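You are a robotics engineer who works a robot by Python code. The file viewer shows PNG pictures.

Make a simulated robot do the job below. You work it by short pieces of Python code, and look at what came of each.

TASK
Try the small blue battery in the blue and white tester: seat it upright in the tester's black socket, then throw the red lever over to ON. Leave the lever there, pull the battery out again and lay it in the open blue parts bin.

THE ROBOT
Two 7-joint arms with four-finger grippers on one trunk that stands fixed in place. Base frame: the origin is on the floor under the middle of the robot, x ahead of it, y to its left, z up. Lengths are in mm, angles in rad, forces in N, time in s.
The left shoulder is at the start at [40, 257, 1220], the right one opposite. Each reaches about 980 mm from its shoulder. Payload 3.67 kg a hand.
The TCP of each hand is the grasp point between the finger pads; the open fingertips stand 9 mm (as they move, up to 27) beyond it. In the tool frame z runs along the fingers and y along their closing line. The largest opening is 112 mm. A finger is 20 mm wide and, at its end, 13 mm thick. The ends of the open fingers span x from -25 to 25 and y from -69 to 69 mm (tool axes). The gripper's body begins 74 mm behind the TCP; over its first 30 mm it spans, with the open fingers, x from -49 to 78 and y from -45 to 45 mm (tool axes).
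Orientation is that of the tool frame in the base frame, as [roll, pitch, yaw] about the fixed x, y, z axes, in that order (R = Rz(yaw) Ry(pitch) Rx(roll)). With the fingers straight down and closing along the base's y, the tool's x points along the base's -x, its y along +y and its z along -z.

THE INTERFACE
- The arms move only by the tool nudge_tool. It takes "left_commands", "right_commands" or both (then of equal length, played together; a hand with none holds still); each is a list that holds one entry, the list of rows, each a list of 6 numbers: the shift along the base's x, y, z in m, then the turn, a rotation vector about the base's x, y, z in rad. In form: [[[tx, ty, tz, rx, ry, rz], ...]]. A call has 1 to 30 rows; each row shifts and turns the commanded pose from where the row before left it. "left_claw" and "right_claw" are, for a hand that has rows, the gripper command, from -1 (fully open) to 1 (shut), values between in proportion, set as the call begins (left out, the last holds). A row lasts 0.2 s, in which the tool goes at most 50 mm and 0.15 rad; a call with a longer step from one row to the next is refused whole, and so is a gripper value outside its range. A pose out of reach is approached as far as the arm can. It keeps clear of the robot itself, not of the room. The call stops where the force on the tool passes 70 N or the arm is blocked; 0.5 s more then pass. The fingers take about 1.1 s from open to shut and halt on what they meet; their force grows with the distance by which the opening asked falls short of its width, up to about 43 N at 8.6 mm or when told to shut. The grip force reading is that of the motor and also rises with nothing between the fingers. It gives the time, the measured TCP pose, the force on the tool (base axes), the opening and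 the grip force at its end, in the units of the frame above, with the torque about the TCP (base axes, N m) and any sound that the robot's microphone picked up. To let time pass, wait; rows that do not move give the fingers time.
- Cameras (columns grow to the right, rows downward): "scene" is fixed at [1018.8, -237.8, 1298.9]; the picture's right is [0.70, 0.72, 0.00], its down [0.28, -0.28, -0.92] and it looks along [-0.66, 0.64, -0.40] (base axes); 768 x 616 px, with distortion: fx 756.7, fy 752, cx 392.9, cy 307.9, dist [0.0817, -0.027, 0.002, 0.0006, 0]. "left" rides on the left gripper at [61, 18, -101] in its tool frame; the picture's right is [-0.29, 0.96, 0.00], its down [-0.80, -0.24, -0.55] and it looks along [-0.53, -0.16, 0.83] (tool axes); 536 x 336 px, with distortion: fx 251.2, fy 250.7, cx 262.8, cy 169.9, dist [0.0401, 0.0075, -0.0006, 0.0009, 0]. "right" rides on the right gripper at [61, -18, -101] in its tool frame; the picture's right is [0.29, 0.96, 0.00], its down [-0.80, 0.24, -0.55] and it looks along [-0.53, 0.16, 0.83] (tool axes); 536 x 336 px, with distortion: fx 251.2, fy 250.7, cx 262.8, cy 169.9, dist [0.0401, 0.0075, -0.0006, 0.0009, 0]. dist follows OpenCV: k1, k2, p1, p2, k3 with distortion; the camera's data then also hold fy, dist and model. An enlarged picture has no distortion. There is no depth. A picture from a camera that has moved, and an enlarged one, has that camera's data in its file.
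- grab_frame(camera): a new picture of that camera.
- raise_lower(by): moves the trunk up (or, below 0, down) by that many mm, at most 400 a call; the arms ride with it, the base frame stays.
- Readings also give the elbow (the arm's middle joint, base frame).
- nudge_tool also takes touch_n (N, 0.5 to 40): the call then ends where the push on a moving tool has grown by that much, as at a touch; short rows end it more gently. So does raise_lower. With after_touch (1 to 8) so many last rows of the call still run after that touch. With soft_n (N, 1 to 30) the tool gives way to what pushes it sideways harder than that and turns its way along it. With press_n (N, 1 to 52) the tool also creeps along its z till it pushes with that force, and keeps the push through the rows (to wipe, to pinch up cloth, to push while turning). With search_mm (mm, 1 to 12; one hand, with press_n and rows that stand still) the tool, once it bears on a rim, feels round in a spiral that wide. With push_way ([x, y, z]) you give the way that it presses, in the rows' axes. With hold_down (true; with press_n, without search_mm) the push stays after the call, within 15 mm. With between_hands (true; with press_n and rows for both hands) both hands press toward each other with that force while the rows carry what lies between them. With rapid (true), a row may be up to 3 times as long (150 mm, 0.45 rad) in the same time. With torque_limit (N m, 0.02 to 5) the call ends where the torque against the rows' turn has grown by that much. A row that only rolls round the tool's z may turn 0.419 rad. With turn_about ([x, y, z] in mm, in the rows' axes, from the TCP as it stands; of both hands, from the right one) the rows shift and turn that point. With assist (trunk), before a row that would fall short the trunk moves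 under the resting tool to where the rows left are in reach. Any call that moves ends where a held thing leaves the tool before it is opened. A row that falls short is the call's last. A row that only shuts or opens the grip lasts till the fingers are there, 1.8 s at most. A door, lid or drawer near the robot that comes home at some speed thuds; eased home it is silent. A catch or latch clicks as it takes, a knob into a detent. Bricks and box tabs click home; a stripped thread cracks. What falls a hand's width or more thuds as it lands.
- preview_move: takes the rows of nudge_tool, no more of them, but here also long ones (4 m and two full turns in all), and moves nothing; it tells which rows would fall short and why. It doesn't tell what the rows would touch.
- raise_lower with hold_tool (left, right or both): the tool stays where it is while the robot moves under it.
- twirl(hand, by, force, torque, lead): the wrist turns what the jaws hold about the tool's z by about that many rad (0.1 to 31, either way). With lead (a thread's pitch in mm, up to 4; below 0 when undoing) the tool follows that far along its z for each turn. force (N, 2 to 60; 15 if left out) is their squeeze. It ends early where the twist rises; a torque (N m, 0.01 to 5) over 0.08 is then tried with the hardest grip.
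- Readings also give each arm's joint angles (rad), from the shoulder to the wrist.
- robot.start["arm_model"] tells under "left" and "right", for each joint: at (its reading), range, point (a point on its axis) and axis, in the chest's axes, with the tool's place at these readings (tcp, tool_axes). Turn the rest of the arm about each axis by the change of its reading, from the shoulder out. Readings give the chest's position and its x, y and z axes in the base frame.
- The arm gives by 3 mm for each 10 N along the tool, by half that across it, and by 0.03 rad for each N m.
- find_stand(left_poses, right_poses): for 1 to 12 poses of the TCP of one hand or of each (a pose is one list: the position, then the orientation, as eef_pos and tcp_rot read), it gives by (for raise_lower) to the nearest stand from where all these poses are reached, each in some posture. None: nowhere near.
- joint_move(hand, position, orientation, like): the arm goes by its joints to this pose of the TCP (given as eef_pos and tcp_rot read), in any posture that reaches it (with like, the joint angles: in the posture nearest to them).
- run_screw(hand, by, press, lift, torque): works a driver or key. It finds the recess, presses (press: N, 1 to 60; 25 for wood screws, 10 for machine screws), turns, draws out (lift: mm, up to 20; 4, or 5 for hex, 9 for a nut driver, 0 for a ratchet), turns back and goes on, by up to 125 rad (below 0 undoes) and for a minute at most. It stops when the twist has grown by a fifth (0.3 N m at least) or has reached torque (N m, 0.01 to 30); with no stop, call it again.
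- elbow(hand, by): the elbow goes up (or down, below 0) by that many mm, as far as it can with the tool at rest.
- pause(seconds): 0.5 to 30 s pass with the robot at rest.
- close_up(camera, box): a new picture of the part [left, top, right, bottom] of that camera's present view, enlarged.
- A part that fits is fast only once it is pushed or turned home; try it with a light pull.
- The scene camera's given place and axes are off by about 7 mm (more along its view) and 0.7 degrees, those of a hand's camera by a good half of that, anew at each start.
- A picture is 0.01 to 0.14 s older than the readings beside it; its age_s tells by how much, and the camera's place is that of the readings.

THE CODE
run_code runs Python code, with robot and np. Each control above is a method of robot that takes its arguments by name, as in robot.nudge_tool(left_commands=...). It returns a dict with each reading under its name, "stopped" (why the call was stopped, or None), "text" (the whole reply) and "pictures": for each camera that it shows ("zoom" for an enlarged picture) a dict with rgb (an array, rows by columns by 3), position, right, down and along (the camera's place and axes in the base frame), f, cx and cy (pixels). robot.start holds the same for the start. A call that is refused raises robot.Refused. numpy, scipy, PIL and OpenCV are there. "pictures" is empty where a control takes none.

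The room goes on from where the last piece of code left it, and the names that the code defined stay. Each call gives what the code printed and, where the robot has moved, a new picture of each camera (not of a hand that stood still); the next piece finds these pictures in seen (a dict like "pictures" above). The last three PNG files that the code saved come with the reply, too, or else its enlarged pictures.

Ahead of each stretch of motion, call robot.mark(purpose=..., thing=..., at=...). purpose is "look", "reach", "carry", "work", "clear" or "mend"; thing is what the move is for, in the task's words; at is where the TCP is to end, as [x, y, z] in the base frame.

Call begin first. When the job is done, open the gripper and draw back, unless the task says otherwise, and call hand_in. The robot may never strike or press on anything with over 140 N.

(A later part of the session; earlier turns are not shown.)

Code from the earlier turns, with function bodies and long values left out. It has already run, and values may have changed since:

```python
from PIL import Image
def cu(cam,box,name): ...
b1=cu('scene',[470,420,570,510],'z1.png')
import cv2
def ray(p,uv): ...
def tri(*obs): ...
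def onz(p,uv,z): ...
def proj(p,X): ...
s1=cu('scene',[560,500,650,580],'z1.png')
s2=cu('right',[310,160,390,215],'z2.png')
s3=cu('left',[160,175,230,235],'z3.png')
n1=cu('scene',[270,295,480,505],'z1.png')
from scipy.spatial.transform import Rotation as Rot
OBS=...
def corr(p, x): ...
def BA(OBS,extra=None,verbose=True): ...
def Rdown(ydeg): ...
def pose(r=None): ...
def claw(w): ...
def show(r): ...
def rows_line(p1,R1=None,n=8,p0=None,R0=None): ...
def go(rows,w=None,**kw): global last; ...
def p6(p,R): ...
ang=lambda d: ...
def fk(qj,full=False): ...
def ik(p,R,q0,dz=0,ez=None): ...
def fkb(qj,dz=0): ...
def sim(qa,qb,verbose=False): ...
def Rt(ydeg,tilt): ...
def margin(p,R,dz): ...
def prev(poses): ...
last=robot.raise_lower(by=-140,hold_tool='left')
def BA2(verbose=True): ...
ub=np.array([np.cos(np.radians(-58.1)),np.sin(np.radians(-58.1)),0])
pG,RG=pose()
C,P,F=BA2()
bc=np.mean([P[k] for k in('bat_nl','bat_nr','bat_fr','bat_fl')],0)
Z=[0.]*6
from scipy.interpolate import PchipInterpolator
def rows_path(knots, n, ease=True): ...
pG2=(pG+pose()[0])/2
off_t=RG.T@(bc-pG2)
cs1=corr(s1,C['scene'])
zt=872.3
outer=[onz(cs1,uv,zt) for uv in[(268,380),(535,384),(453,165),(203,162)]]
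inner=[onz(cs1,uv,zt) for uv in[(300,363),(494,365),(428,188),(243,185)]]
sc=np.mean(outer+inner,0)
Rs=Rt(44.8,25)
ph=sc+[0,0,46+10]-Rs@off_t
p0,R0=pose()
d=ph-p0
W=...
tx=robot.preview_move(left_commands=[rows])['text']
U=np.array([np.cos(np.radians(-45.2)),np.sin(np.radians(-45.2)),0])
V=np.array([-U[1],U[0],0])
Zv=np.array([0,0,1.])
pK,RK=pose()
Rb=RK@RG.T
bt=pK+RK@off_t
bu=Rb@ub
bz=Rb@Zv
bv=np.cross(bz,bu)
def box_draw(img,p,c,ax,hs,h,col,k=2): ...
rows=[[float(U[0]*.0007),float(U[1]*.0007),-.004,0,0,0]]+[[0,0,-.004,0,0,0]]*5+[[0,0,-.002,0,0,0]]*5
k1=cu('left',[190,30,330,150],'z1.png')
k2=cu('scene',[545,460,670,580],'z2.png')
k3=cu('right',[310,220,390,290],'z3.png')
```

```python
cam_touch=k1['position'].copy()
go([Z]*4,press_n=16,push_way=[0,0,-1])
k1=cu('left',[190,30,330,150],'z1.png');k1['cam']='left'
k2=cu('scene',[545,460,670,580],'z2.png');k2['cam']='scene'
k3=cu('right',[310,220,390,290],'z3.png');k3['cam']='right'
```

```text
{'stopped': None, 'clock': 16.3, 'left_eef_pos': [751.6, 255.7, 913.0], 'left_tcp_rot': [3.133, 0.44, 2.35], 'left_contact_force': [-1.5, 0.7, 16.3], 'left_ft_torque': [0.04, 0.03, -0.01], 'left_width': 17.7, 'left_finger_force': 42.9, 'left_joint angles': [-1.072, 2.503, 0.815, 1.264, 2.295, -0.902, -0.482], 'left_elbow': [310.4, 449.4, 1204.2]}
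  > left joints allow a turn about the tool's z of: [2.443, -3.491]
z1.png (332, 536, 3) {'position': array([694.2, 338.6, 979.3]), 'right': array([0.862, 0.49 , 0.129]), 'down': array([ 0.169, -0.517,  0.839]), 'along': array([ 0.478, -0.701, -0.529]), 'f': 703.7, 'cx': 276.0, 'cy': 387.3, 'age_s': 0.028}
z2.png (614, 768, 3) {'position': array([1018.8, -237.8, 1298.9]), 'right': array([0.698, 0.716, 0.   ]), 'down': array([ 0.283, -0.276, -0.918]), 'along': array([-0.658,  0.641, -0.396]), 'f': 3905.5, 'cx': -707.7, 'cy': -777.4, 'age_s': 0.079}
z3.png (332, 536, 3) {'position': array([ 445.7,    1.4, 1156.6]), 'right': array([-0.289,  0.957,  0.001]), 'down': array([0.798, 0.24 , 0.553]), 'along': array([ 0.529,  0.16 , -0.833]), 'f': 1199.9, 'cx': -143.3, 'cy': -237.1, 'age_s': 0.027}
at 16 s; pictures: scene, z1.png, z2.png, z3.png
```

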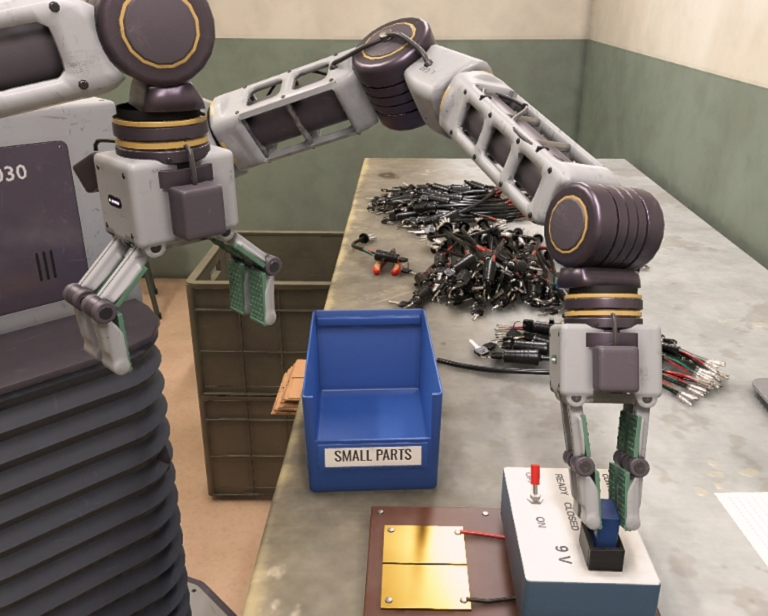

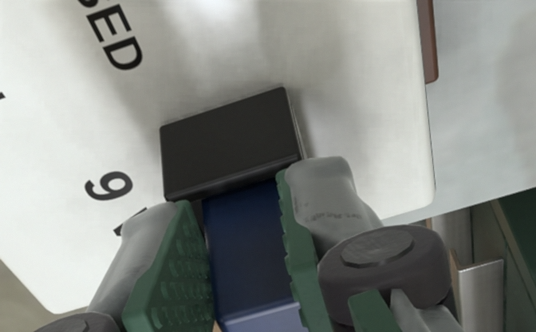

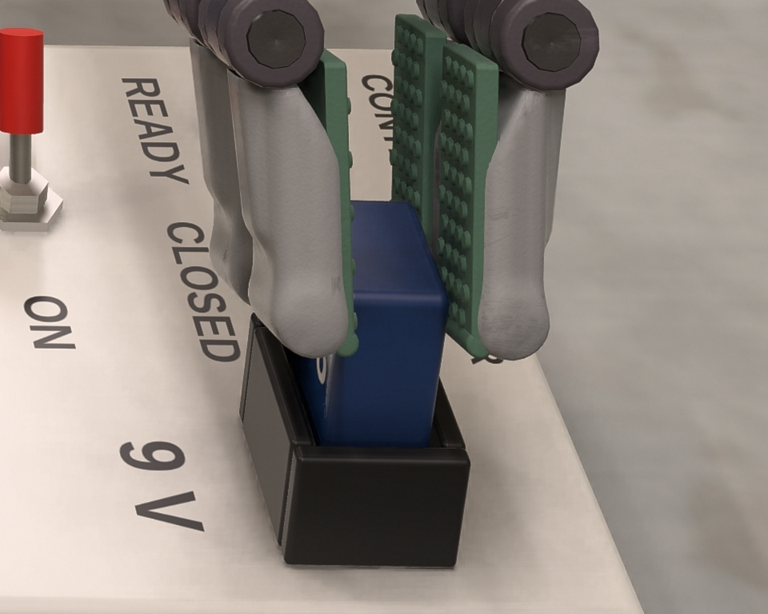

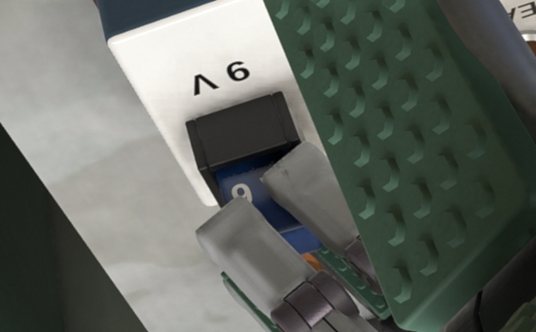

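```python
ck2=corr(k2,C['scene'])
for z in(898,900,902,904):
    c=np.r_[sc[:2],z];print(z,proj(ck2,c+13.25*U+8*V),proj(ck2,c-12.5*U+8*V))
r=robot.grab_frame(camera='left');print(r['text'])
OBS['lever_base']=[(b1,(485,503)),(s2,(312,62)),(s3,(166,78))]
OBS['lever_red0']=[(b1,(485,436)),(s2,(326,70)),(s3,(165,87))]
OBS['washer']=[(b1,(485,534)),(s2,(301,55)),(s3,(169,76))]
for n in('lever_tip','lever_red0','lever_base','washer'):
    X,res=tri(*[(corr(p,C[p['cam']]),uv) for p,uv in OBS[n]]);print(n,X,res,'uv',((X-sc)@U).round(1),((X-sc)@V).round(1))
l1=cu('scene',[505,450,625,545],'z1.png');l1['cam']='scene'
```

```text
898 [444.196 310.234] [405.679 209.543]
900 [445.612 299.938] [406.996 199.508]
902 [447.031 289.617] [408.316 189.448]
904 [448.454 279.27 ] [409.639 179.363]
taken
lever_tip [667.7 278.9 881.6] [0.2 0.2 0.2] uv -86.0 -43.2
lever_red0 [672.6 273.8 865. ] [0.2 0.2 0. ] uv -79.0 -43.4
lever_base [674.6 271.6 856.8] [0.7 0.9 1. ] uv -76.0 -43.5
washer [676.  270.2 852.5] [0.4 0.1 0.3] uv -74.0 -43.5
z1.png (614, 768, 3) {'position': array([1018.8, -237.8, 1298.9]), 'right': array([0.698, 0.716, 0.   ]), 'down': array([ 0.283, -0.276, -0.918]), 'along': array([-0.658,  0.641, -0.396]), 'f': 4898.5, 'cx': -717.8, 'cy': -913.5, 'age_s': 0.079}
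at 16 s; pictures: z1.png
```

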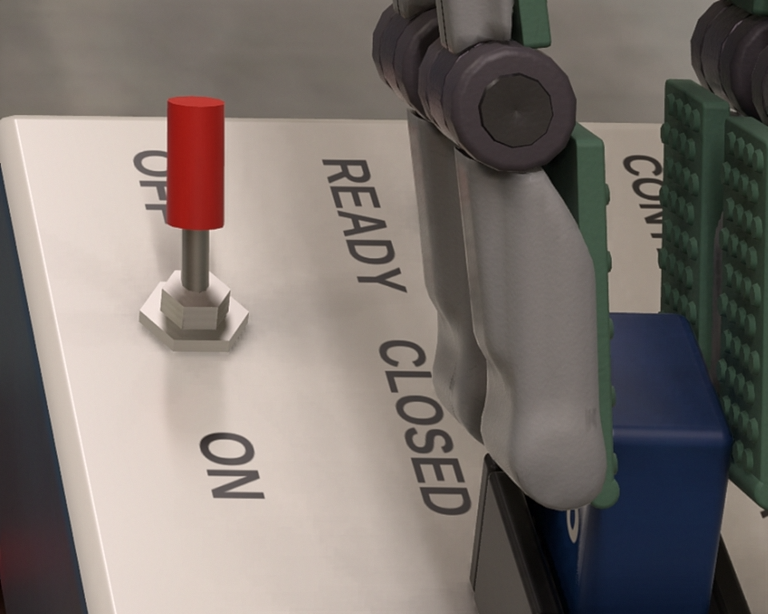

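```python
pSeat,RSeat=np.array([751.8,255.9,913.0]),Rs
W3=lambda u,v,z:np.r_[sc[:2],0]+u*U+v*V+z*Zv
Rl=Rt(44.8,10);lead=np.array([-23,0,28.3])
pl=W3(-99,-43.4,871)-Rl@lead;print(pl)
pc=pSeat-22*U+[0,0,32]
print(prev([(pc,Rt(44.8,22)),(pl+[0,0,35],Rl),(pl,Rl),(pl+28*U,Rl)]))
robot.mark(purpose='clear',thing='small blue battery',at=list(map(float,pc)))
go([[0,0,.002,0,0,0],[0,0,.002,0,0,0]]+rows_line(pc,Rt(44.8,22),5),w=36)
k2=cu('scene',[510,450,670,580],'z2.png');k2['cam']='scene'
```

```text
[639.035 307.551 894.876]
every row is in reach
{'stopped': None, 'clock': 18.1, 'left_eef_pos': [736.5, 270.6, 938.6], 'left_tcp_rot': [-3.141, 0.379, 2.352], 'left_contact_force': [0.7, -0.3, 0.7], 'left_ft_torque': [-0.02, -0.03, 0.01], 'left_width': 35.8, 'left_finger_force': 0.1, 'left_joint angles': [-1.004, 2.484, 0.799, 1.288, 2.285, -1.002, -0.463], 'left_elbow': [297.9, 449.4, 1220.7]}
  > left joints allow a turn about the tool's z of: [2.618, -3.491]
z2.png (614, 768, 3) {'position': array([1018.8, -237.8, 1298.9]), 'right': array([0.698, 0.716, 0.   ]), 'down': array([ 0.283, -0.276, -0.918]), 'along': array([-0.658,  0.641, -0.396]), 'f': 3599.6, 'cx': -540.6, 'cy': -669.9, 'age_s': 0.078}
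at 18 s; pictures: scene, left, z2.png
```

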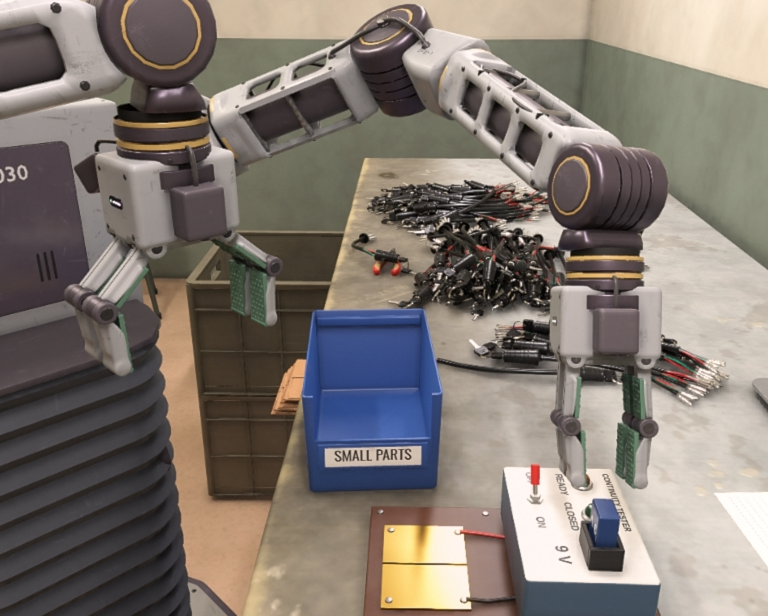

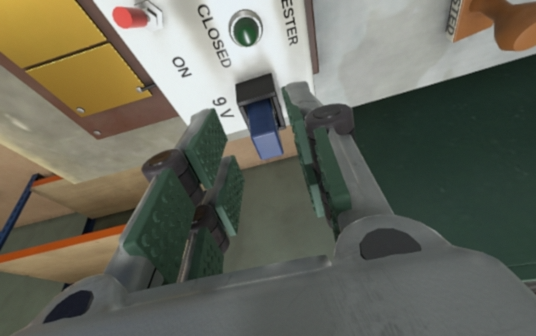

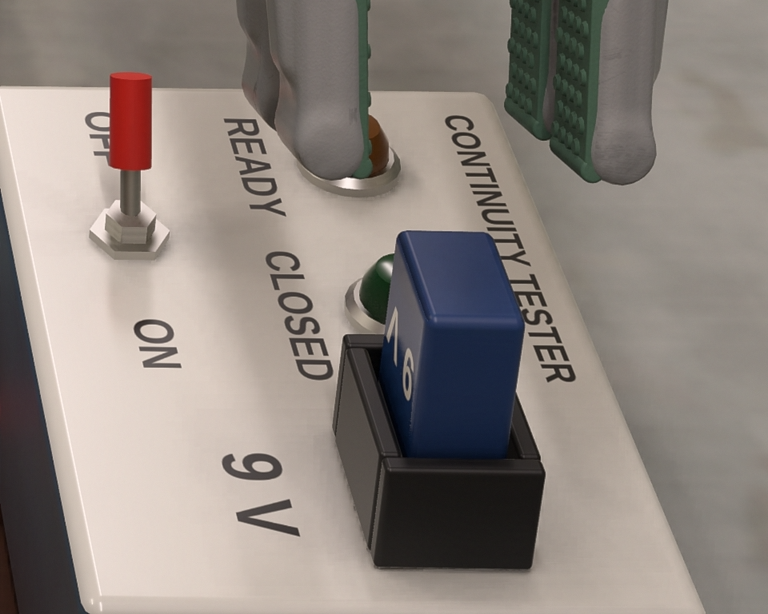

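```python
m1=seen['left'];m1['cam']='left';print(proj(corr(m1,C['left']),[667.7,278.9,881.6]))
seat_pic=k2
p0,R0=pose()
rows,W=rows_path([(.6,pl+6*U+3*V+[0,0,36],Rl),(.8,pl+[0,0,17],Rl),(1,pl,Rl)],9)
for w_ in W:
    R_=Rot.from_rotvec(w_[3:]).as_matrix()@R0
    a=w_[:3]+R_@lead;b=w_[:3]+R_@[23,0,28.3];print(((a-sc)@U).round(),((a-sc)@V).round(),a[2].round(),((b-sc)@U).round(),b[2].round())
robot.mark(purpose='reach',thing='red lever',at=list(map(float,pl)))
go(rows,w=0.5)
l1=cu('scene',[480,420,620,535],'z1.png');l1['cam']='scene'
l2=cu('right',[330,170,450,270],'z2.png');l2['cam']='right'
```

```text
[122.382  16.34 ]
0.0 -0.0 921.0 -43.0 904.0
-17.0 -8.0 919.0 -61.0 904.0
-39.0 -17.0 917.0 -83.0 904.0
-61.0 -26.0 915.0 -106.0 904.0
-80.0 -34.0 911.0 -125.0 902.0
-91.0 -40.0 908.0 -137.0 900.0
-97.0 -43.0 899.0 -143.0 891.0
-99.0 -43.0 886.0 -144.0 878.0
-99.0 -43.0 877.0 -144.0 869.0
-99.0 -43.0 871.0 -144.0 863.0
{'stopped': None, 'clock': 20.2, 'left_eef_pos': [638.5, 308.9, 894.6], 'left_tcp_rot': [-3.139, 0.176, 2.354], 'left_contact_force': [-0.5, -0.7, -0.3], 'left_ft_torque': [0.03, -0.04, -0.04], 'left_width': 0.0, 'left_finger_force': 34.7, 'left_joint angles': [-0.855, 2.36, 0.648, 1.593, 2.136, -1.059, -0.321], 'left_elbow': [253.6, 490.5, 1236.4]}
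  > left joints allow a turn about the tool's z of: [2.793, -3.491]
z1.png (614, 768, 3) {'position': array([1018.8, -237.8, 1298.9]), 'right': array([0.698, 0.716, 0.   ]), 'down': array([ 0.283, -0.276, -0.918]), 'along': array([-0.658,  0.641, -0.396]), 'f': 4054.3, 'cx': -449.7, 'cy': -598.0, 'age_s': 0.101}
z2.png (332, 536, 3) {'position': array([ 445.5,    1.8, 1154.4]), 'right': array([-0.288,  0.958,  0.   ]), 'down': array([0.798, 0.241, 0.552]), 'along': array([ 0.528,  0.159, -0.834]), 'f': 839.2, 'cx': -148.1, 'cy': -0.3, 'age_s': 0.015}
at 20 s; pictures: scene, left, z1.png, z2.png
```

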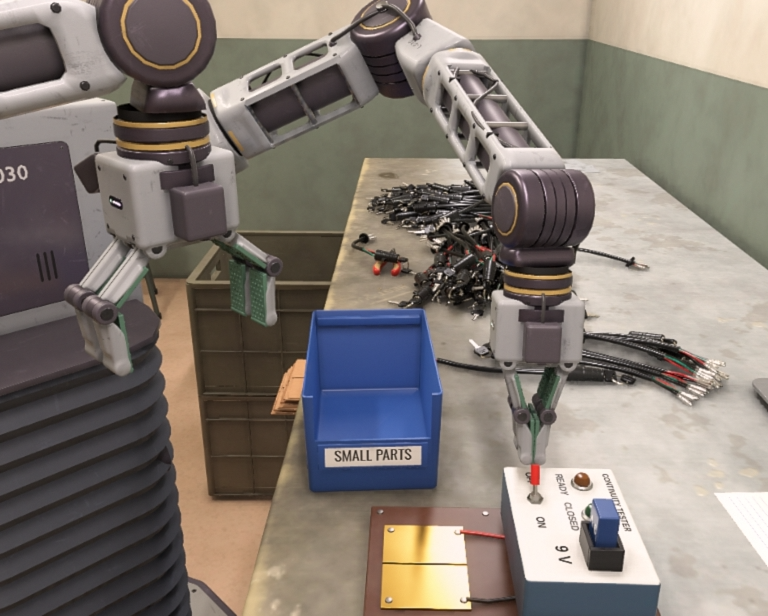

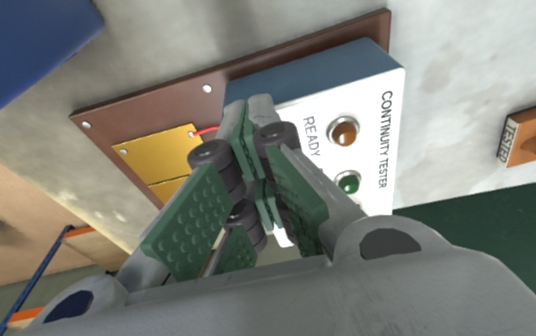

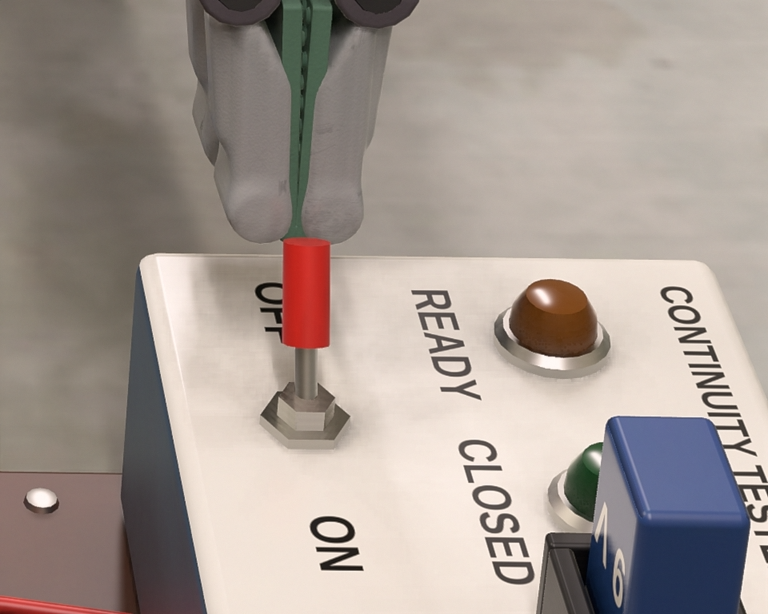

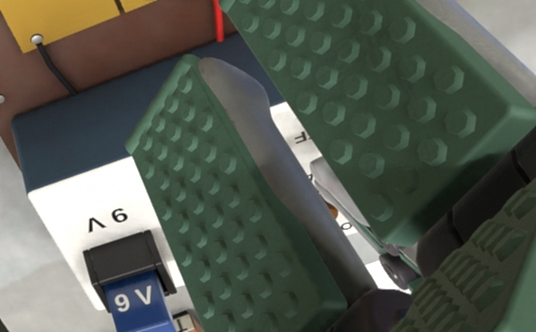

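```python
cl1=corr(l1,C['scene']);p,R=pose()
for zz in(24,26,28.3):
    a=p+R@[-23,0,zz];print(zz,proj(cl1,a),((a-sc)@U).round(1),((a-sc)@V).round(1),a[2].round(1))
print(proj(cl1,[667.7,278.9,881.6]))
```

```text
24 [293.813 224.32 ] -101.1 -42.9 875.0
26 [293.315 234.596] -100.7 -42.9 873.0
28.3 [292.743 246.399] -100.3 -42.9 870.8
[306.304 241.466]
at 20 s; pictures: none, as the robot has not moved
```

```python
robot.mark(purpose='work',thing='red lever over to ON',at=list(map(float,p+27*U-[0,0,1.5])))
rows=[list(map(float,np.r_[(U*d-[0,0,dz]-V*dv)/1000,0,0,0])) for d,dz,dv in[(4,1,.5),(4,.5,0),(4,0,0),(4,0,0),(4,0,0),(3,0,0),(2,0,0),(2,0,0)]]
go(rows,touch_n=12)
l1=cu('scene',[490,440,650,575],'z1.png');l1['cam']='scene'
l2=cu('right',[330,170,450,270],'z2.png');l2['cam']='right'
```

```text
{'stopped': None, 'clock': 22.2, 'left_eef_pos': [656.7, 288.7, 893.9], 'left_tcp_rot': [-3.138, 0.178, 2.357], 'left_contact_force': [-0.9, 1.9, 1.5], 'left_ft_torque': [0.02, -0.03, 0.04], 'left_width': 0.0, 'left_finger_force': 36.1, 'left_joint angles': [-0.906, 2.424, 0.682, 1.527, 2.164, -1.058, -0.318], 'left_elbow': [273.2, 470.5, 1236.4]}
  > left joints allow a turn about the tool's z of: [2.618, -3.316]
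  > heard: click
z1.png (614, 768, 3) {'position': array([1018.8, -237.8, 1298.9]), 'right': array([0.698, 0.716, 0.   ]), 'down': array([ 0.283, -0.276, -0.918]), 'along': array([-0.658,  0.641, -0.396]), 'f': 3465.0, 'cx': -416.9, 'cy': -600.4, 'age_s': 0.074}
z2.png (332, 536, 3) {'position': array([ 445. ,    2.1, 1154.6]), 'right': array([-0.289,  0.957, -0.   ]), 'down': array([0.798, 0.241, 0.552]), 'along': array([ 0.529,  0.159, -0.834]), 'f': 839.2, 'cx': -148.1, 'cy': -0.3, 'age_s': 0.022}
at 22 s; pictures: scene, left, z1.png, z2.png
```

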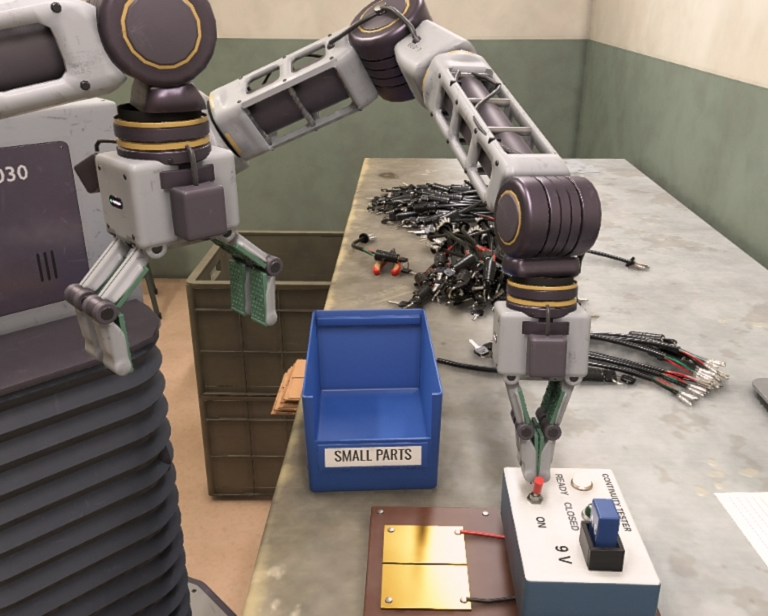

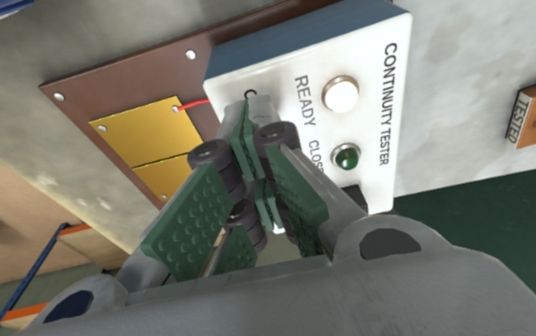

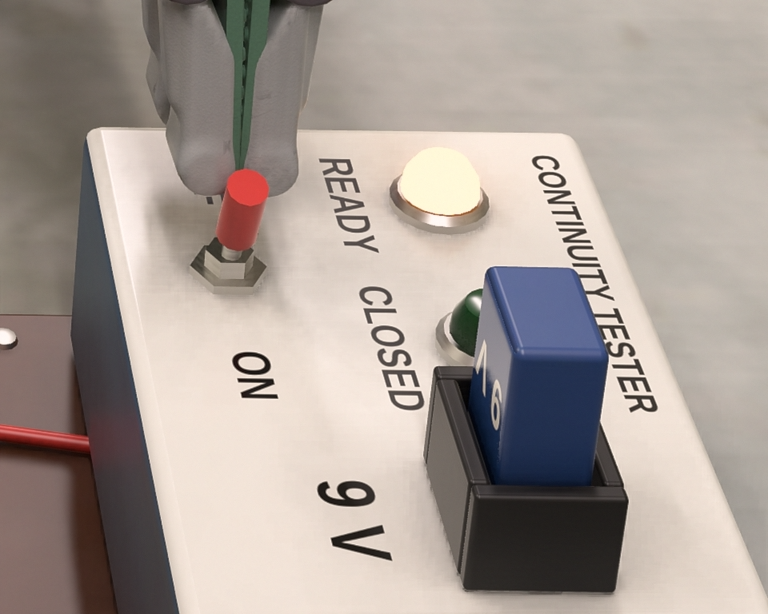

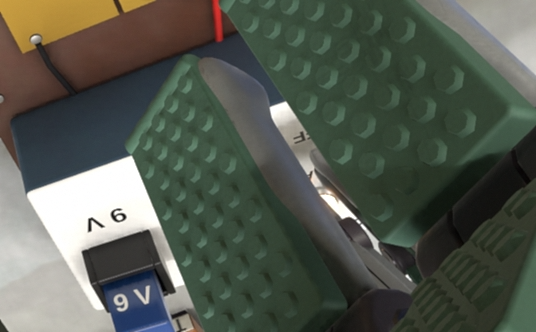

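```python
cl1=corr(l1,C['scene']);on_pic=l1
q=[onz(cl1,uv,899.7) for uv in[(512,352),(608,353),(576,267),(486,266)]];b2c=np.mean(q,0);print(b2c,(b2c-sc)@U,(b2c-sc)@V,ang(q[2]-q[1])-90,ang(q[3]-q[0])-90)
b2c[2]=900.3
pr=b2c-Rs@off_t;print(pr)
p0,R0=pose()
rows,W=rows_path([(.25,p0-5*U+[0,0,32],R0),(.5,p0+30*U+25*V+[0,0,48],Rt(44.8,16)),(.78,pr-22*U+[0,0,24],Rt(44.8,24)),(1,pr,Rs)],12)
for w_ in W:
    R_=Rot.from_rotvec(w_[3:]).as_matrix()@R0
    a=w_[:3]+R_@lead;b=w_[:3]+R_@[23,0,28.3];print(((a-sc)@U).round(),((a-sc)@V).round(),a[2].round(),((b-sc)@U).round(),b[2].round())
tx=robot.preview_move(left_commands=[rows])['text'];print(tx);assert 'every' in tx
robot.mark(purpose='reach',thing='small blue battery',at=list(map(float,pr)))
go(rows,w=36)
k1=cu('left',[140,50,380,220],'z1.png');k1['cam']='left'
k2=cu('scene',[510,450,670,580],'z2.png');k2['cam']='scene'
k3=cu('right',[310,220,390,290],'z3.png');k3['cam']='right'
```

```text
[759.05 248.7  899.7 ] -0.23966524332754457 0.29084673135648365 44.348939619770675 43.04749095060038
[751.283 256.948 912.547]
-73.0 -44.0 870.0 -118.0 862.0
-75.0 -44.0 878.0 -121.0 870.0
-77.0 -44.0 888.0 -123.0 880.0
-78.0 -44.0 898.0 -123.0 890.0
-76.0 -42.0 906.0 -121.0 898.0
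-60.0 -32.0 916.0 -105.0 905.0
-41.0 -19.0 921.0 -85.0 908.0
-25.0 -10.0 922.0 -69.0 907.0
-10.0 -3.0 922.0 -53.0 904.0
1.0 1.0 919.0 -41.0 901.0
10.0 2.0 913.0 -32.0 894.0
17.0 2.0 904.0 -25.0 885.0
21.0 1.0 897.0 -20.0 877.0
every row is in reach
{'stopped': None, 'clock': 25.1, 'left_eef_pos': [752.4, 257.9, 912.1], 'left_tcp_rot': [-3.136, 0.428, 2.351], 'left_contact_force': [-1.6, 0.1, 0.0], 'left_ft_torque': [-0.04, 0.0, -0.04], 'left_width': 35.9, 'left_finger_force': 0.0, 'left_joint angles': [-1.077, 2.501, 0.827, 1.257, 2.293, -0.925, -0.483], 'left_elbow': [312.9, 447.2, 1203.4]}
  > left joints allow a turn about the tool's z of: [2.443, -3.491]
z1.png (332, 536, 3) {'position': array([696.7, 338.9, 978.1]), 'right': array([0.867, 0.485, 0.115]), 'down': array([ 0.18 , -0.518,  0.836]), 'along': array([ 0.465, -0.704, -0.536]), 'f': 493.1, 'cx': 273.6, 'cy': 233.4, 'age_s': 0.025}
z2.png (614, 768, 3) {'position': array([1018.8, -237.8, 1298.9]), 'right': array([0.698, 0.716, 0.   ]), 'down': array([ 0.283, -0.276, -0.918]), 'along': array([-0.658,  0.641, -0.396]), 'f': 3599.6, 'cx': -540.6, 'cy': -669.9, 'age_s': 0.11}
z3.png (332, 536, 3) {'position': array([ 445.4,    1.7, 1154.4]), 'right': array([-0.288,  0.958,  0.   ]), 'down': array([0.798, 0.24 , 0.552]), 'along': array([ 0.529,  0.159, -0.834]), 'f': 1199.9, 'cx': -143.3, 'cy': -237.1, 'age_s': 0.025}
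at 25 s; pictures: scene, left, z1.png, z2.png, z3.png
```

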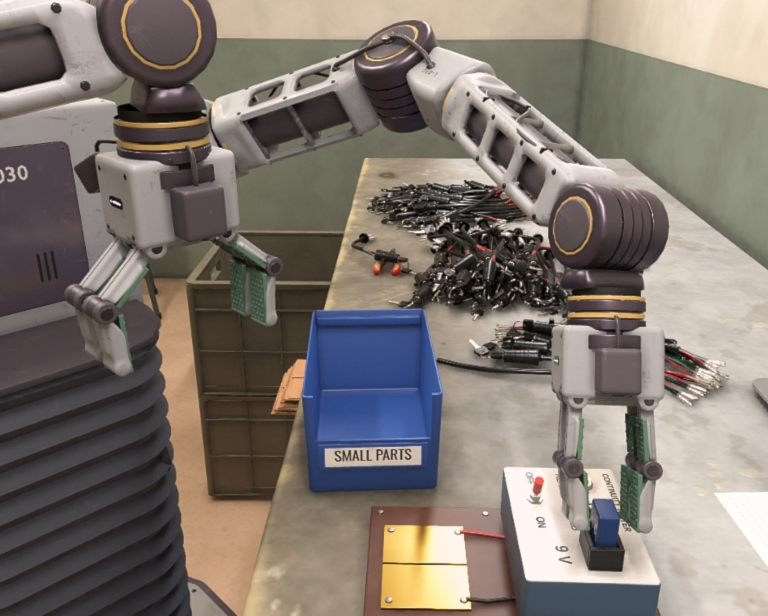

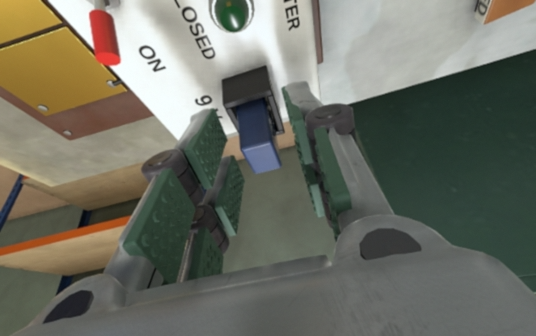

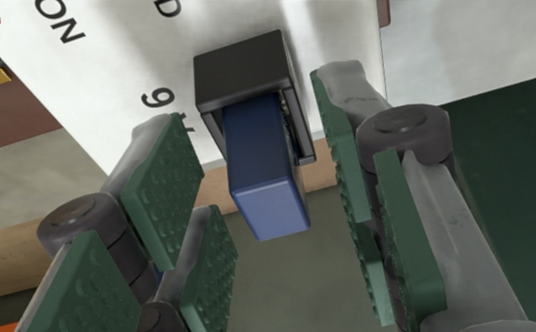

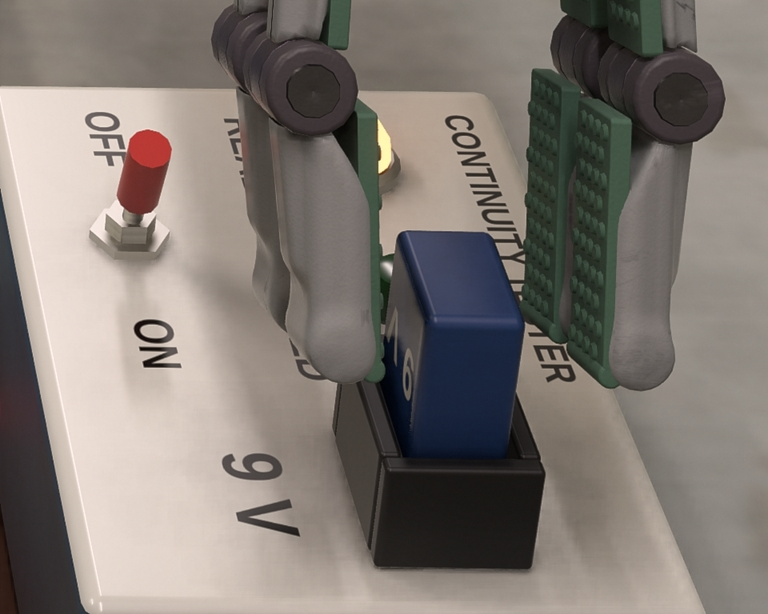

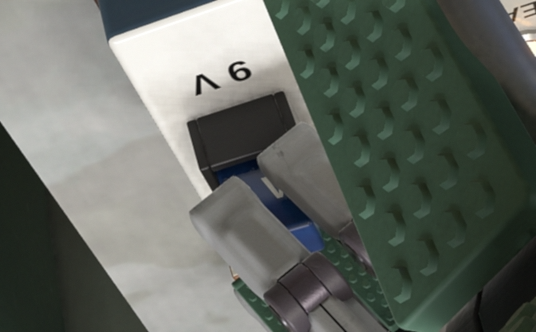

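```python
robot.mark(purpose='work',thing='pull the battery out of the socket',at=list(map(float,pr+[0,0,36])))
go([list(map(float,np.r_[-V*.0008,0,0,0]))],w=6)
assert 15<last['left_width']<20
pG3,RG3=pose();off3=RG3.T@(b2c-pG3);print(off3)
go([[0,0,d/1000,0,0,0] for d in(2,4,6,7,8,9)])
k1=cu('left',[140,50,380,220],'z1.png');k1['cam']='left'
k2=cu('scene',[510,450,670,580],'z2.png');k2['cam']='scene'
cn1=corr(n1,C['scene'])
fl,fr=onz(cn1,(202,46),903),onz(cn1,(527,41),903);nl,nr=P['bin_nl'],P['bin_nr']
print(fl,fr,nl,nr,ang(nr-nl),ang(fr-fl),ang(fl-nl)-90,ang(fr-nr)-90,np.linalg.norm(fl-nl),np.linalg.norm(nr-nl))
```

```text
{'stopped': None, 'clock': 25.8, 'left_eef_pos': [750.0, 257.1, 912.8], 'left_tcp_rot': [3.139, 0.429, 2.348], 'left_contact_force': [0.5, 0.3, 0.5], 'left_ft_torque': [0.01, -0.01, 0.02], 'left_width': 17.7, 'left_finger_force': 42.2, 'left_joint angles': [-1.072, 2.499, 0.822, 1.267, 2.285, -0.918, -0.476], 'left_elbow': [311.5, 447.3, 1204.4]}
  > left joints allow a turn about the tool's z of: [2.443, -3.491]
[-6.018  0.518 16.499]
{'stopped': None, 'clock': 27.5, 'left_eef_pos': [751.3, 256.7, 948.3], 'left_tcp_rot': [3.141, 0.429, 2.348], 'left_contact_force': [0.4, -0.2, -0.9], 'left_ft_torque': [0.0, 0.0, -0.01], 'left_width': 17.7, 'left_finger_force': 43.0, 'left_joint angles': [-1.03, 2.501, 0.84, 1.25, 2.295, -0.979, -0.473], 'left_elbow': [303.3, 447.0, 1217.8]}
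  > left joints allow a turn about the tool's z of: [2.443, -3.491]
z1.png (332, 536, 3) {'position': array([ 696.9,  338.4, 1014.9]), 'right': array([0.865, 0.486, 0.123]), 'down': array([ 0.175, -0.523,  0.834]), 'along': array([ 0.47 , -0.7  , -0.538]), 'f': 493.1, 'cx': 273.6, 'cy': 233.4, 'age_s': 0.047}
z2.png (614, 768, 3) {'position': array([1018.8, -237.8, 1298.9]), 'right': array([0.698, 0.716, 0.   ]), 'down': array([ 0.283, -0.276, -0.918]), 'along': array([-0.658,  0.641, -0.396]), 'f': 3599.6, 'cx': -540.6, 'cy': -669.9, 'age_s': 0.099}
[266.3 329.8 903. ] [365.2 440.6 903. ] [442.447 177.632 903.927] [538.851 289.04  902.69 ] 49.129739656072154 48.24792225941912 49.17727855884496 48.88599923512001 232.7740104480613 147.33281981004032
at 27 s; pictures: scene, left, z1.png, z2.png
```

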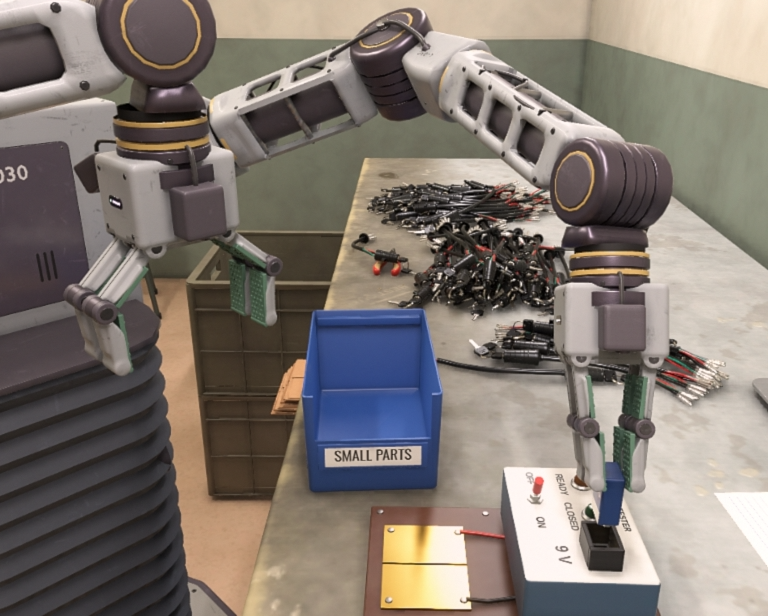

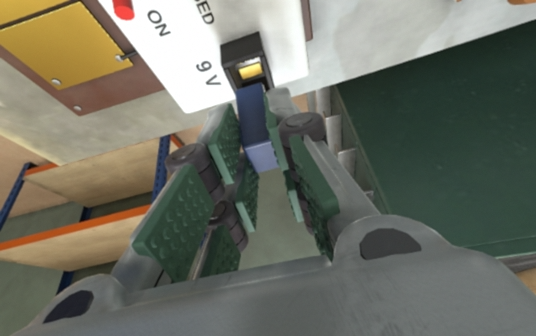

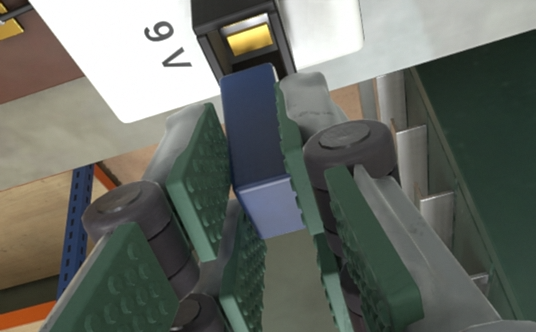

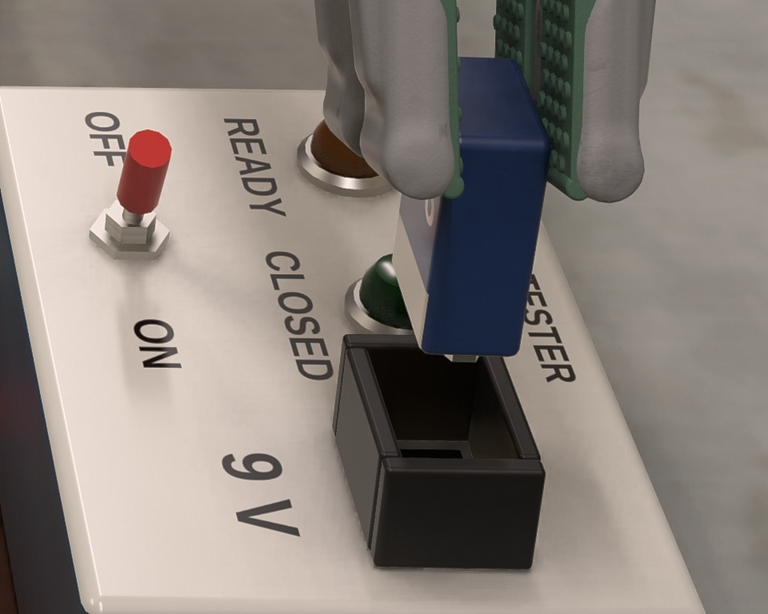

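```python
Vb=np.array([np.cos(np.radians(49)),np.sin(np.radians(49)),0]);Ub=np.array([Vb[1],-Vb[0],0])
bf=np.r_[((nl+nr)/2)[:2],0]
B3=lambda d,v,z:bf-d*Ub+v*Vb+z*Zv
import itertools
def boxpts(xr,yr,zr,n=5): return np.array(list(itertools.product(np.linspace(*xr,n),np.linspace(*yr,n),np.linspace(*zr,n))))
batp=np.array([off_t+Rs.T@(a*U+b*V-c*Zv) for a in(-13.25,13.25) for b in(-8.75,8.75) for c in(0,45)])
HP=np.vstack([batp,boxpts((-25,25),(-42,42),(-74,-10)),boxpts((-25,25),(-32,32),(-10,28.5)),boxpts((-52,85),(-47,47),(-155,-74),7),boxpts((-45,45),(-45,45),(-185,-155)),boxpts((-60,60),(-60,60),(-270,-180))])
walls=[((0,233),(70,74),(780,903)),((0,233),(-74,-70),(780,903)),((220,233),(-74,74),(780,903)),((0,4),(61,74),(780,903)),((0,4),(-74,-61),(780,903)),((-3,4),(-74,74),(780,847))]
def clear(p,R):
    X=p+HP@R.T-bf;Q=np.c_[-X@Ub,X@Vb,X[:,2]];m=1e9
    for w_ in walls:
        w_=np.array(w_);m=min(m,np.linalg.norm(np.maximum(0,np.maximum(w_[:,0]-Q,Q-w_[:,1])),axis=1).min())
    return round(m)
Rlay=Rt(49,-45);play=B3(122,0,785+42.4);pabove=play+[0,0,16]
p0,R0=pose()
knots=[(.13,p0-45*U+[0,0,38],Rt(45,21)),(.38,np.array([590,300,1008.]),Rt(47,2)),(.62,B3(78,8,995),Rt(49,-20)),(.8,B3(108,0,930),Rt(49,-36)),(1,pabove,Rlay)]
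rowsB,W=rows_path(knots,22)
qq=np.array(last['left_joint angles'])
for w_ in W:
    R_=Rot.from_rotvec(w_[3:]).as_matrix()@R0
    qq,e,el=ik(w_[:3],R_,qq)
    print(w_[:3].round(),clear(w_[:3],R_),round((w_[:3]+batp@R_.T)[:,2].min()),'wrist',(w_[:3]-221*R_[:,2]).round(),qq.round(2),round(e))
print(np.linalg.norm(np.array(rowsB)[:,:3],axis=1).max(),np.linalg.norm(np.array(rowsB)[:,3:],axis=1).max(),clear(play,Rlay))
print(robot.preview_move(left_commands=[rowsB+[[0,0,-.025,0,0,0]]])['text'])
```

```text
[751. 257. 948.] 129 891 wrist [ 687.  322. 1149.] [-1.05  2.51  0.85  1.22  2.3  -0.98 -0.49] 0
[747. 265. 958.] 133 900 wrist [ 683.  329. 1159.] [-1.03  2.5   0.84  1.23  2.3  -1.01 -0.49] 0
[740. 274. 968.] 138 910 wrist [ 678.  337. 1171.] [-1.    2.48  0.84  1.24  2.3  -1.03 -0.49] 0
[731. 283. 979.] 144 921 wrist [ 671.  343. 1183.] [-0.97  2.46  0.82  1.26  2.29 -1.07 -0.48] 0
[718. 289. 987.] 148 928 wrist [ 663.  345. 1194.] [-0.93  2.44  0.81  1.3   2.28 -1.1  -0.46] 0
[701. 292. 993.] 140 933 wrist [ 651.  342. 1203.] [-0.89  2.43  0.79  1.35  2.26 -1.13 -0.43] 0
[677. 295. 999.] 121 938 wrist [ 636.  336. 1212.] [-0.83  2.42  0.76  1.41  2.24 -1.18 -0.38] 0
[ 649.  298. 1004.] 101 942 wrist [ 619.  327. 1221.] [-0.77  2.41  0.73  1.48  2.22 -1.24 -0.33] 0
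[ 618.  300. 1007.] 79 945 wrist [ 601.  316. 1227.] [-0.71  2.4   0.7   1.55  2.21 -1.3  -0.28] 0
[ 586.  300. 1008.] 59 946 wrist [ 582.  304. 1229.] [-0.66  2.39  0.67  1.63  2.2  -1.36 -0.22] 0
[ 547.  298. 1007.] 42 945 wrist [ 557.  289. 1228.] [-0.59  2.38  0.64  1.73  2.19 -1.42 -0.16] 0
[ 504.  295. 1004.] 41 943 wrist [ 529.  273. 1223.] [-0.53  2.38  0.61  1.84  2.2  -1.48 -0.09] 0
[ 465.  292. 1001.] 51 941 wrist [ 505.  257. 1215.] [-0.49  2.38  0.59  1.93  2.21 -1.54 -0.03] 0
[439. 291. 996.] 63 938 wrist [ 494.  243. 1204.] [-0.48  2.4   0.57  1.97  2.23 -1.59  0.01] 0
[427. 292. 985.] 58 929 wrist [ 496.  232. 1186.] [-0.51  2.44  0.56  1.98  2.24 -1.62  0.03] 0
[418. 297. 964.] 45 911 wrist [ 501.  225. 1156.] [-0.55  2.48  0.54  1.98  2.24 -1.64  0.04] 0
[412. 302. 942.] 38 891 wrist [ 505.  221. 1125.] [-0.61  2.51  0.52  1.98  2.23 -1.64  0.05] 0
[408. 305. 922.] 30 873 wrist [ 508.  218. 1098.] [-0.66  2.54  0.51  1.97  2.22 -1.64  0.06] 0
[404. 308. 903.] 27 857 wrist [ 511.  215. 1073.] [-0.71  2.57  0.5   1.96  2.21 -1.63  0.07] 0
[401. 310. 886.] 22 841 wrist [ 513.  213. 1051.] [-0.77  2.57  0.51  1.95  2.18 -1.64  0.09] 0
[400. 311. 870.] 16 826 wrist [ 514.  212. 1031.] [-0.82  2.57  0.52  1.94  2.16 -1.64  0.1 ] 0
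[399. 313. 855.] 14 812 wrist [ 515.  211. 1013.] [-0.87  2.57  0.53  1.93  2.14 -1.64  0.12] 0
[399. 313. 843.] 14 801 wrist [ 517.  211. 1000.] [-0.9   2.57  0.54  1.92  2.12 -1.64  0.13] 0
0.04361984508796101 0.09392614829510704 14
every row is in reach
at 27 s; pictures: scene
```

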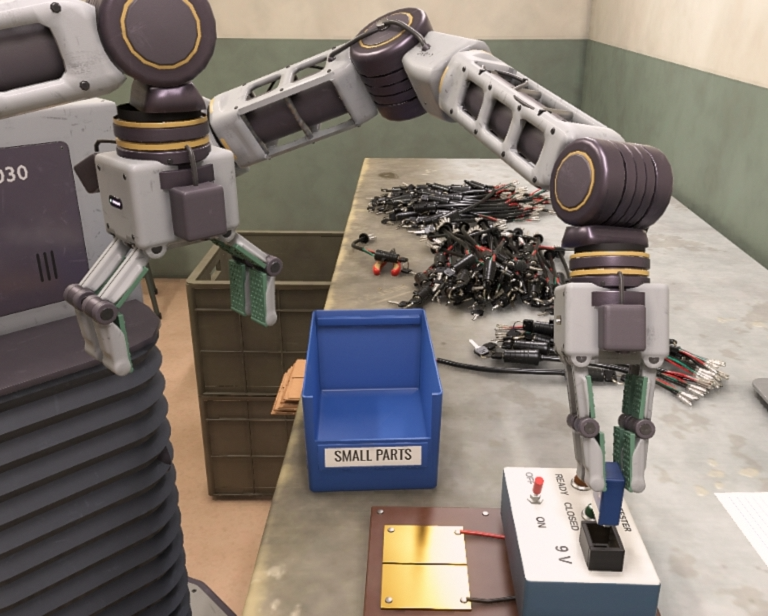

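```python
play=B3(133,0,785+42.4);pabove=play+[0,0,20]
knots=[(.13,p0-45*U+[0,0,38],Rt(45,21)),(.38,np.array([590,302,1008.]),Rt(47,2)),(.62,B3(88,10,995),Rt(49,-20)),(.8,B3(119,0,932),Rt(49,-36)),(1,pabove,Rlay)]
rowsB,W=rows_path(knots,22)
print([clear(w_[:3],Rot.from_rotvec(w_[3:]).as_matrix()@R0) for w_ in W])
tx=robot.preview_move(left_commands=[rowsB+[[0,0,-.028,0,0,0]]])['text'];print(tx);assert 'every' in tx
robot.mark(purpose='carry',thing='battery into the open blue parts bin',at=list(map(float,play)))
go(rowsB)
p,R=pose();print(p-pabove,clear(p,R))
k2=cu('scene',[270,295,480,505],'z2.png');k2['cam']='scene'
```

```text
[129, 133, 138, 144, 148, 140, 121, 101, 79, 59, 42, 40, 49, 61, 57, 45, 38, 31, 27, 23, 22, 17, 14]
every row is in reach
{'stopped': None, 'clock': 32.2, 'left_eef_pos': [389.2, 320.6, 848.5], 'left_tcp_rot': [-3.136, -0.776, 2.424], 'left_contact_force': [-0.4, -0.7, -0.6], 'left_ft_torque': [-0.02, -0.01, 0.02], 'left_width': 17.7, 'left_finger_force': 42.9, 'left_joint angles': [-0.911, 2.463, 0.597, 1.972, 2.059, -1.702, 0.176], 'left_elbow': [281.6, 461.8, 1238.2]}
  > left joints allow a turn about the tool's z of: [3.142, -2.793]
[-1.072  0.008  1.1  ] 14
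z2.png (614, 768, 3) {'position': array([1018.8, -237.8, 1298.9]), 'right': array([0.698, 0.716, 0.   ]), 'down': array([ 0.283, -0.276, -0.918]), 'along': array([-0.658,  0.641, -0.396]), 'f': 2213.8, 'cx': 436.1, 'cy': 38.0, 'age_s': 0.092}
at 32 s; pictures: scene, left, z2.png
```

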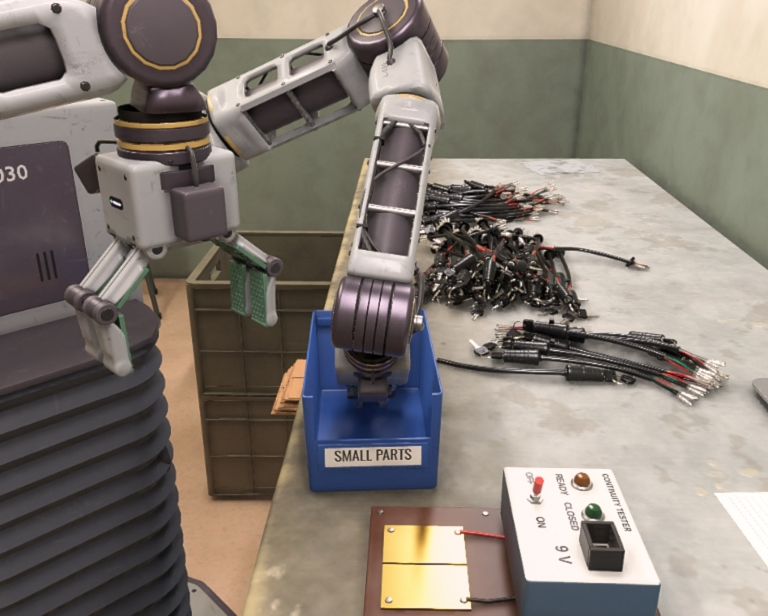

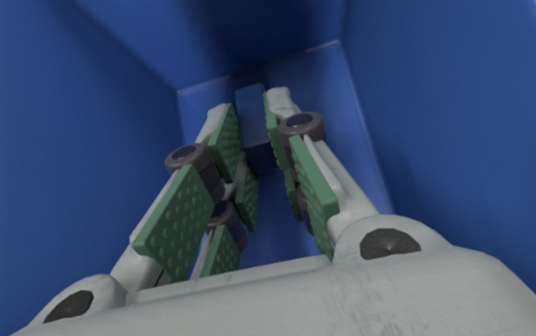

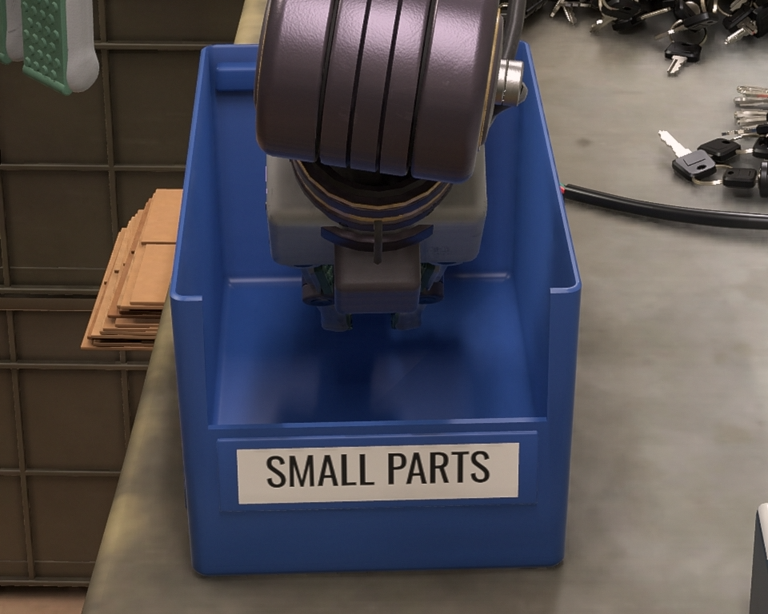

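```python
go([[0,0,-.005,0,0,0]]*3+[[0,0,-.003,0,0,0]]+[[0,0,-.002,0,0,0]]*6,touch_n=3)
k1=cu('left',[140,50,380,220],'z1.png')
k2=cu('scene',[320,360,430,440],'z2.png')
```

```text
{'stopped': "stopped in row 8 (left hand): the force on the tool changed by as much as was asked; the commanded pose now lies on the row's line, as far along as the tool got", 'clock': 34.4, 'left_eef_pos': [388.7, 319.6, 825.1], 'left_tcp_rot': [-3.133, -0.785, 2.424], 'left_contact_force': [-0.9, 0.8, -0.3], 'left_ft_torque': [0.02, 0.0, 0.02], 'left_width': 17.7, 'left_finger_force': 43.0, 'left_joint angles': [-0.962, 2.484, 0.588, 1.953, 2.042, -1.667, 0.182], 'left_elbow': [293.1, 457.4, 1225.3]}
  > left joints allow a turn about the tool's z of: [3.142, -2.793]
  > stopped in row 8 (left hand): the force on the tool changed by as much as was asked; the commanded pose now lies on the row's line, as far along as the tool got
z1.png (332, 536, 3) {'position': array([425.3, 315.4, 939.5]), 'right': array([ 0.781,  0.589, -0.207]), 'down': array([ 0.564, -0.808, -0.171]), 'along': array([-0.268,  0.017, -0.963]), 'f': 493.1, 'cx': 273.6, 'cy': 233.4, 'age_s': 0.033}
z2.png (614, 768, 3) {'position': array([1018.8, -237.8, 1298.9]), 'right': array([0.698, 0.716, 0.   ]), 'down': array([ 0.283, -0.276, -0.918]), 'along': array([-0.658,  0.641, -0.396]), 'f': 5288.1, 'cx': 508.9, 'cy': -338.7, 'age_s': 0.051}
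at 34 s; pictures: scene, left, z1.png, z2.png
```

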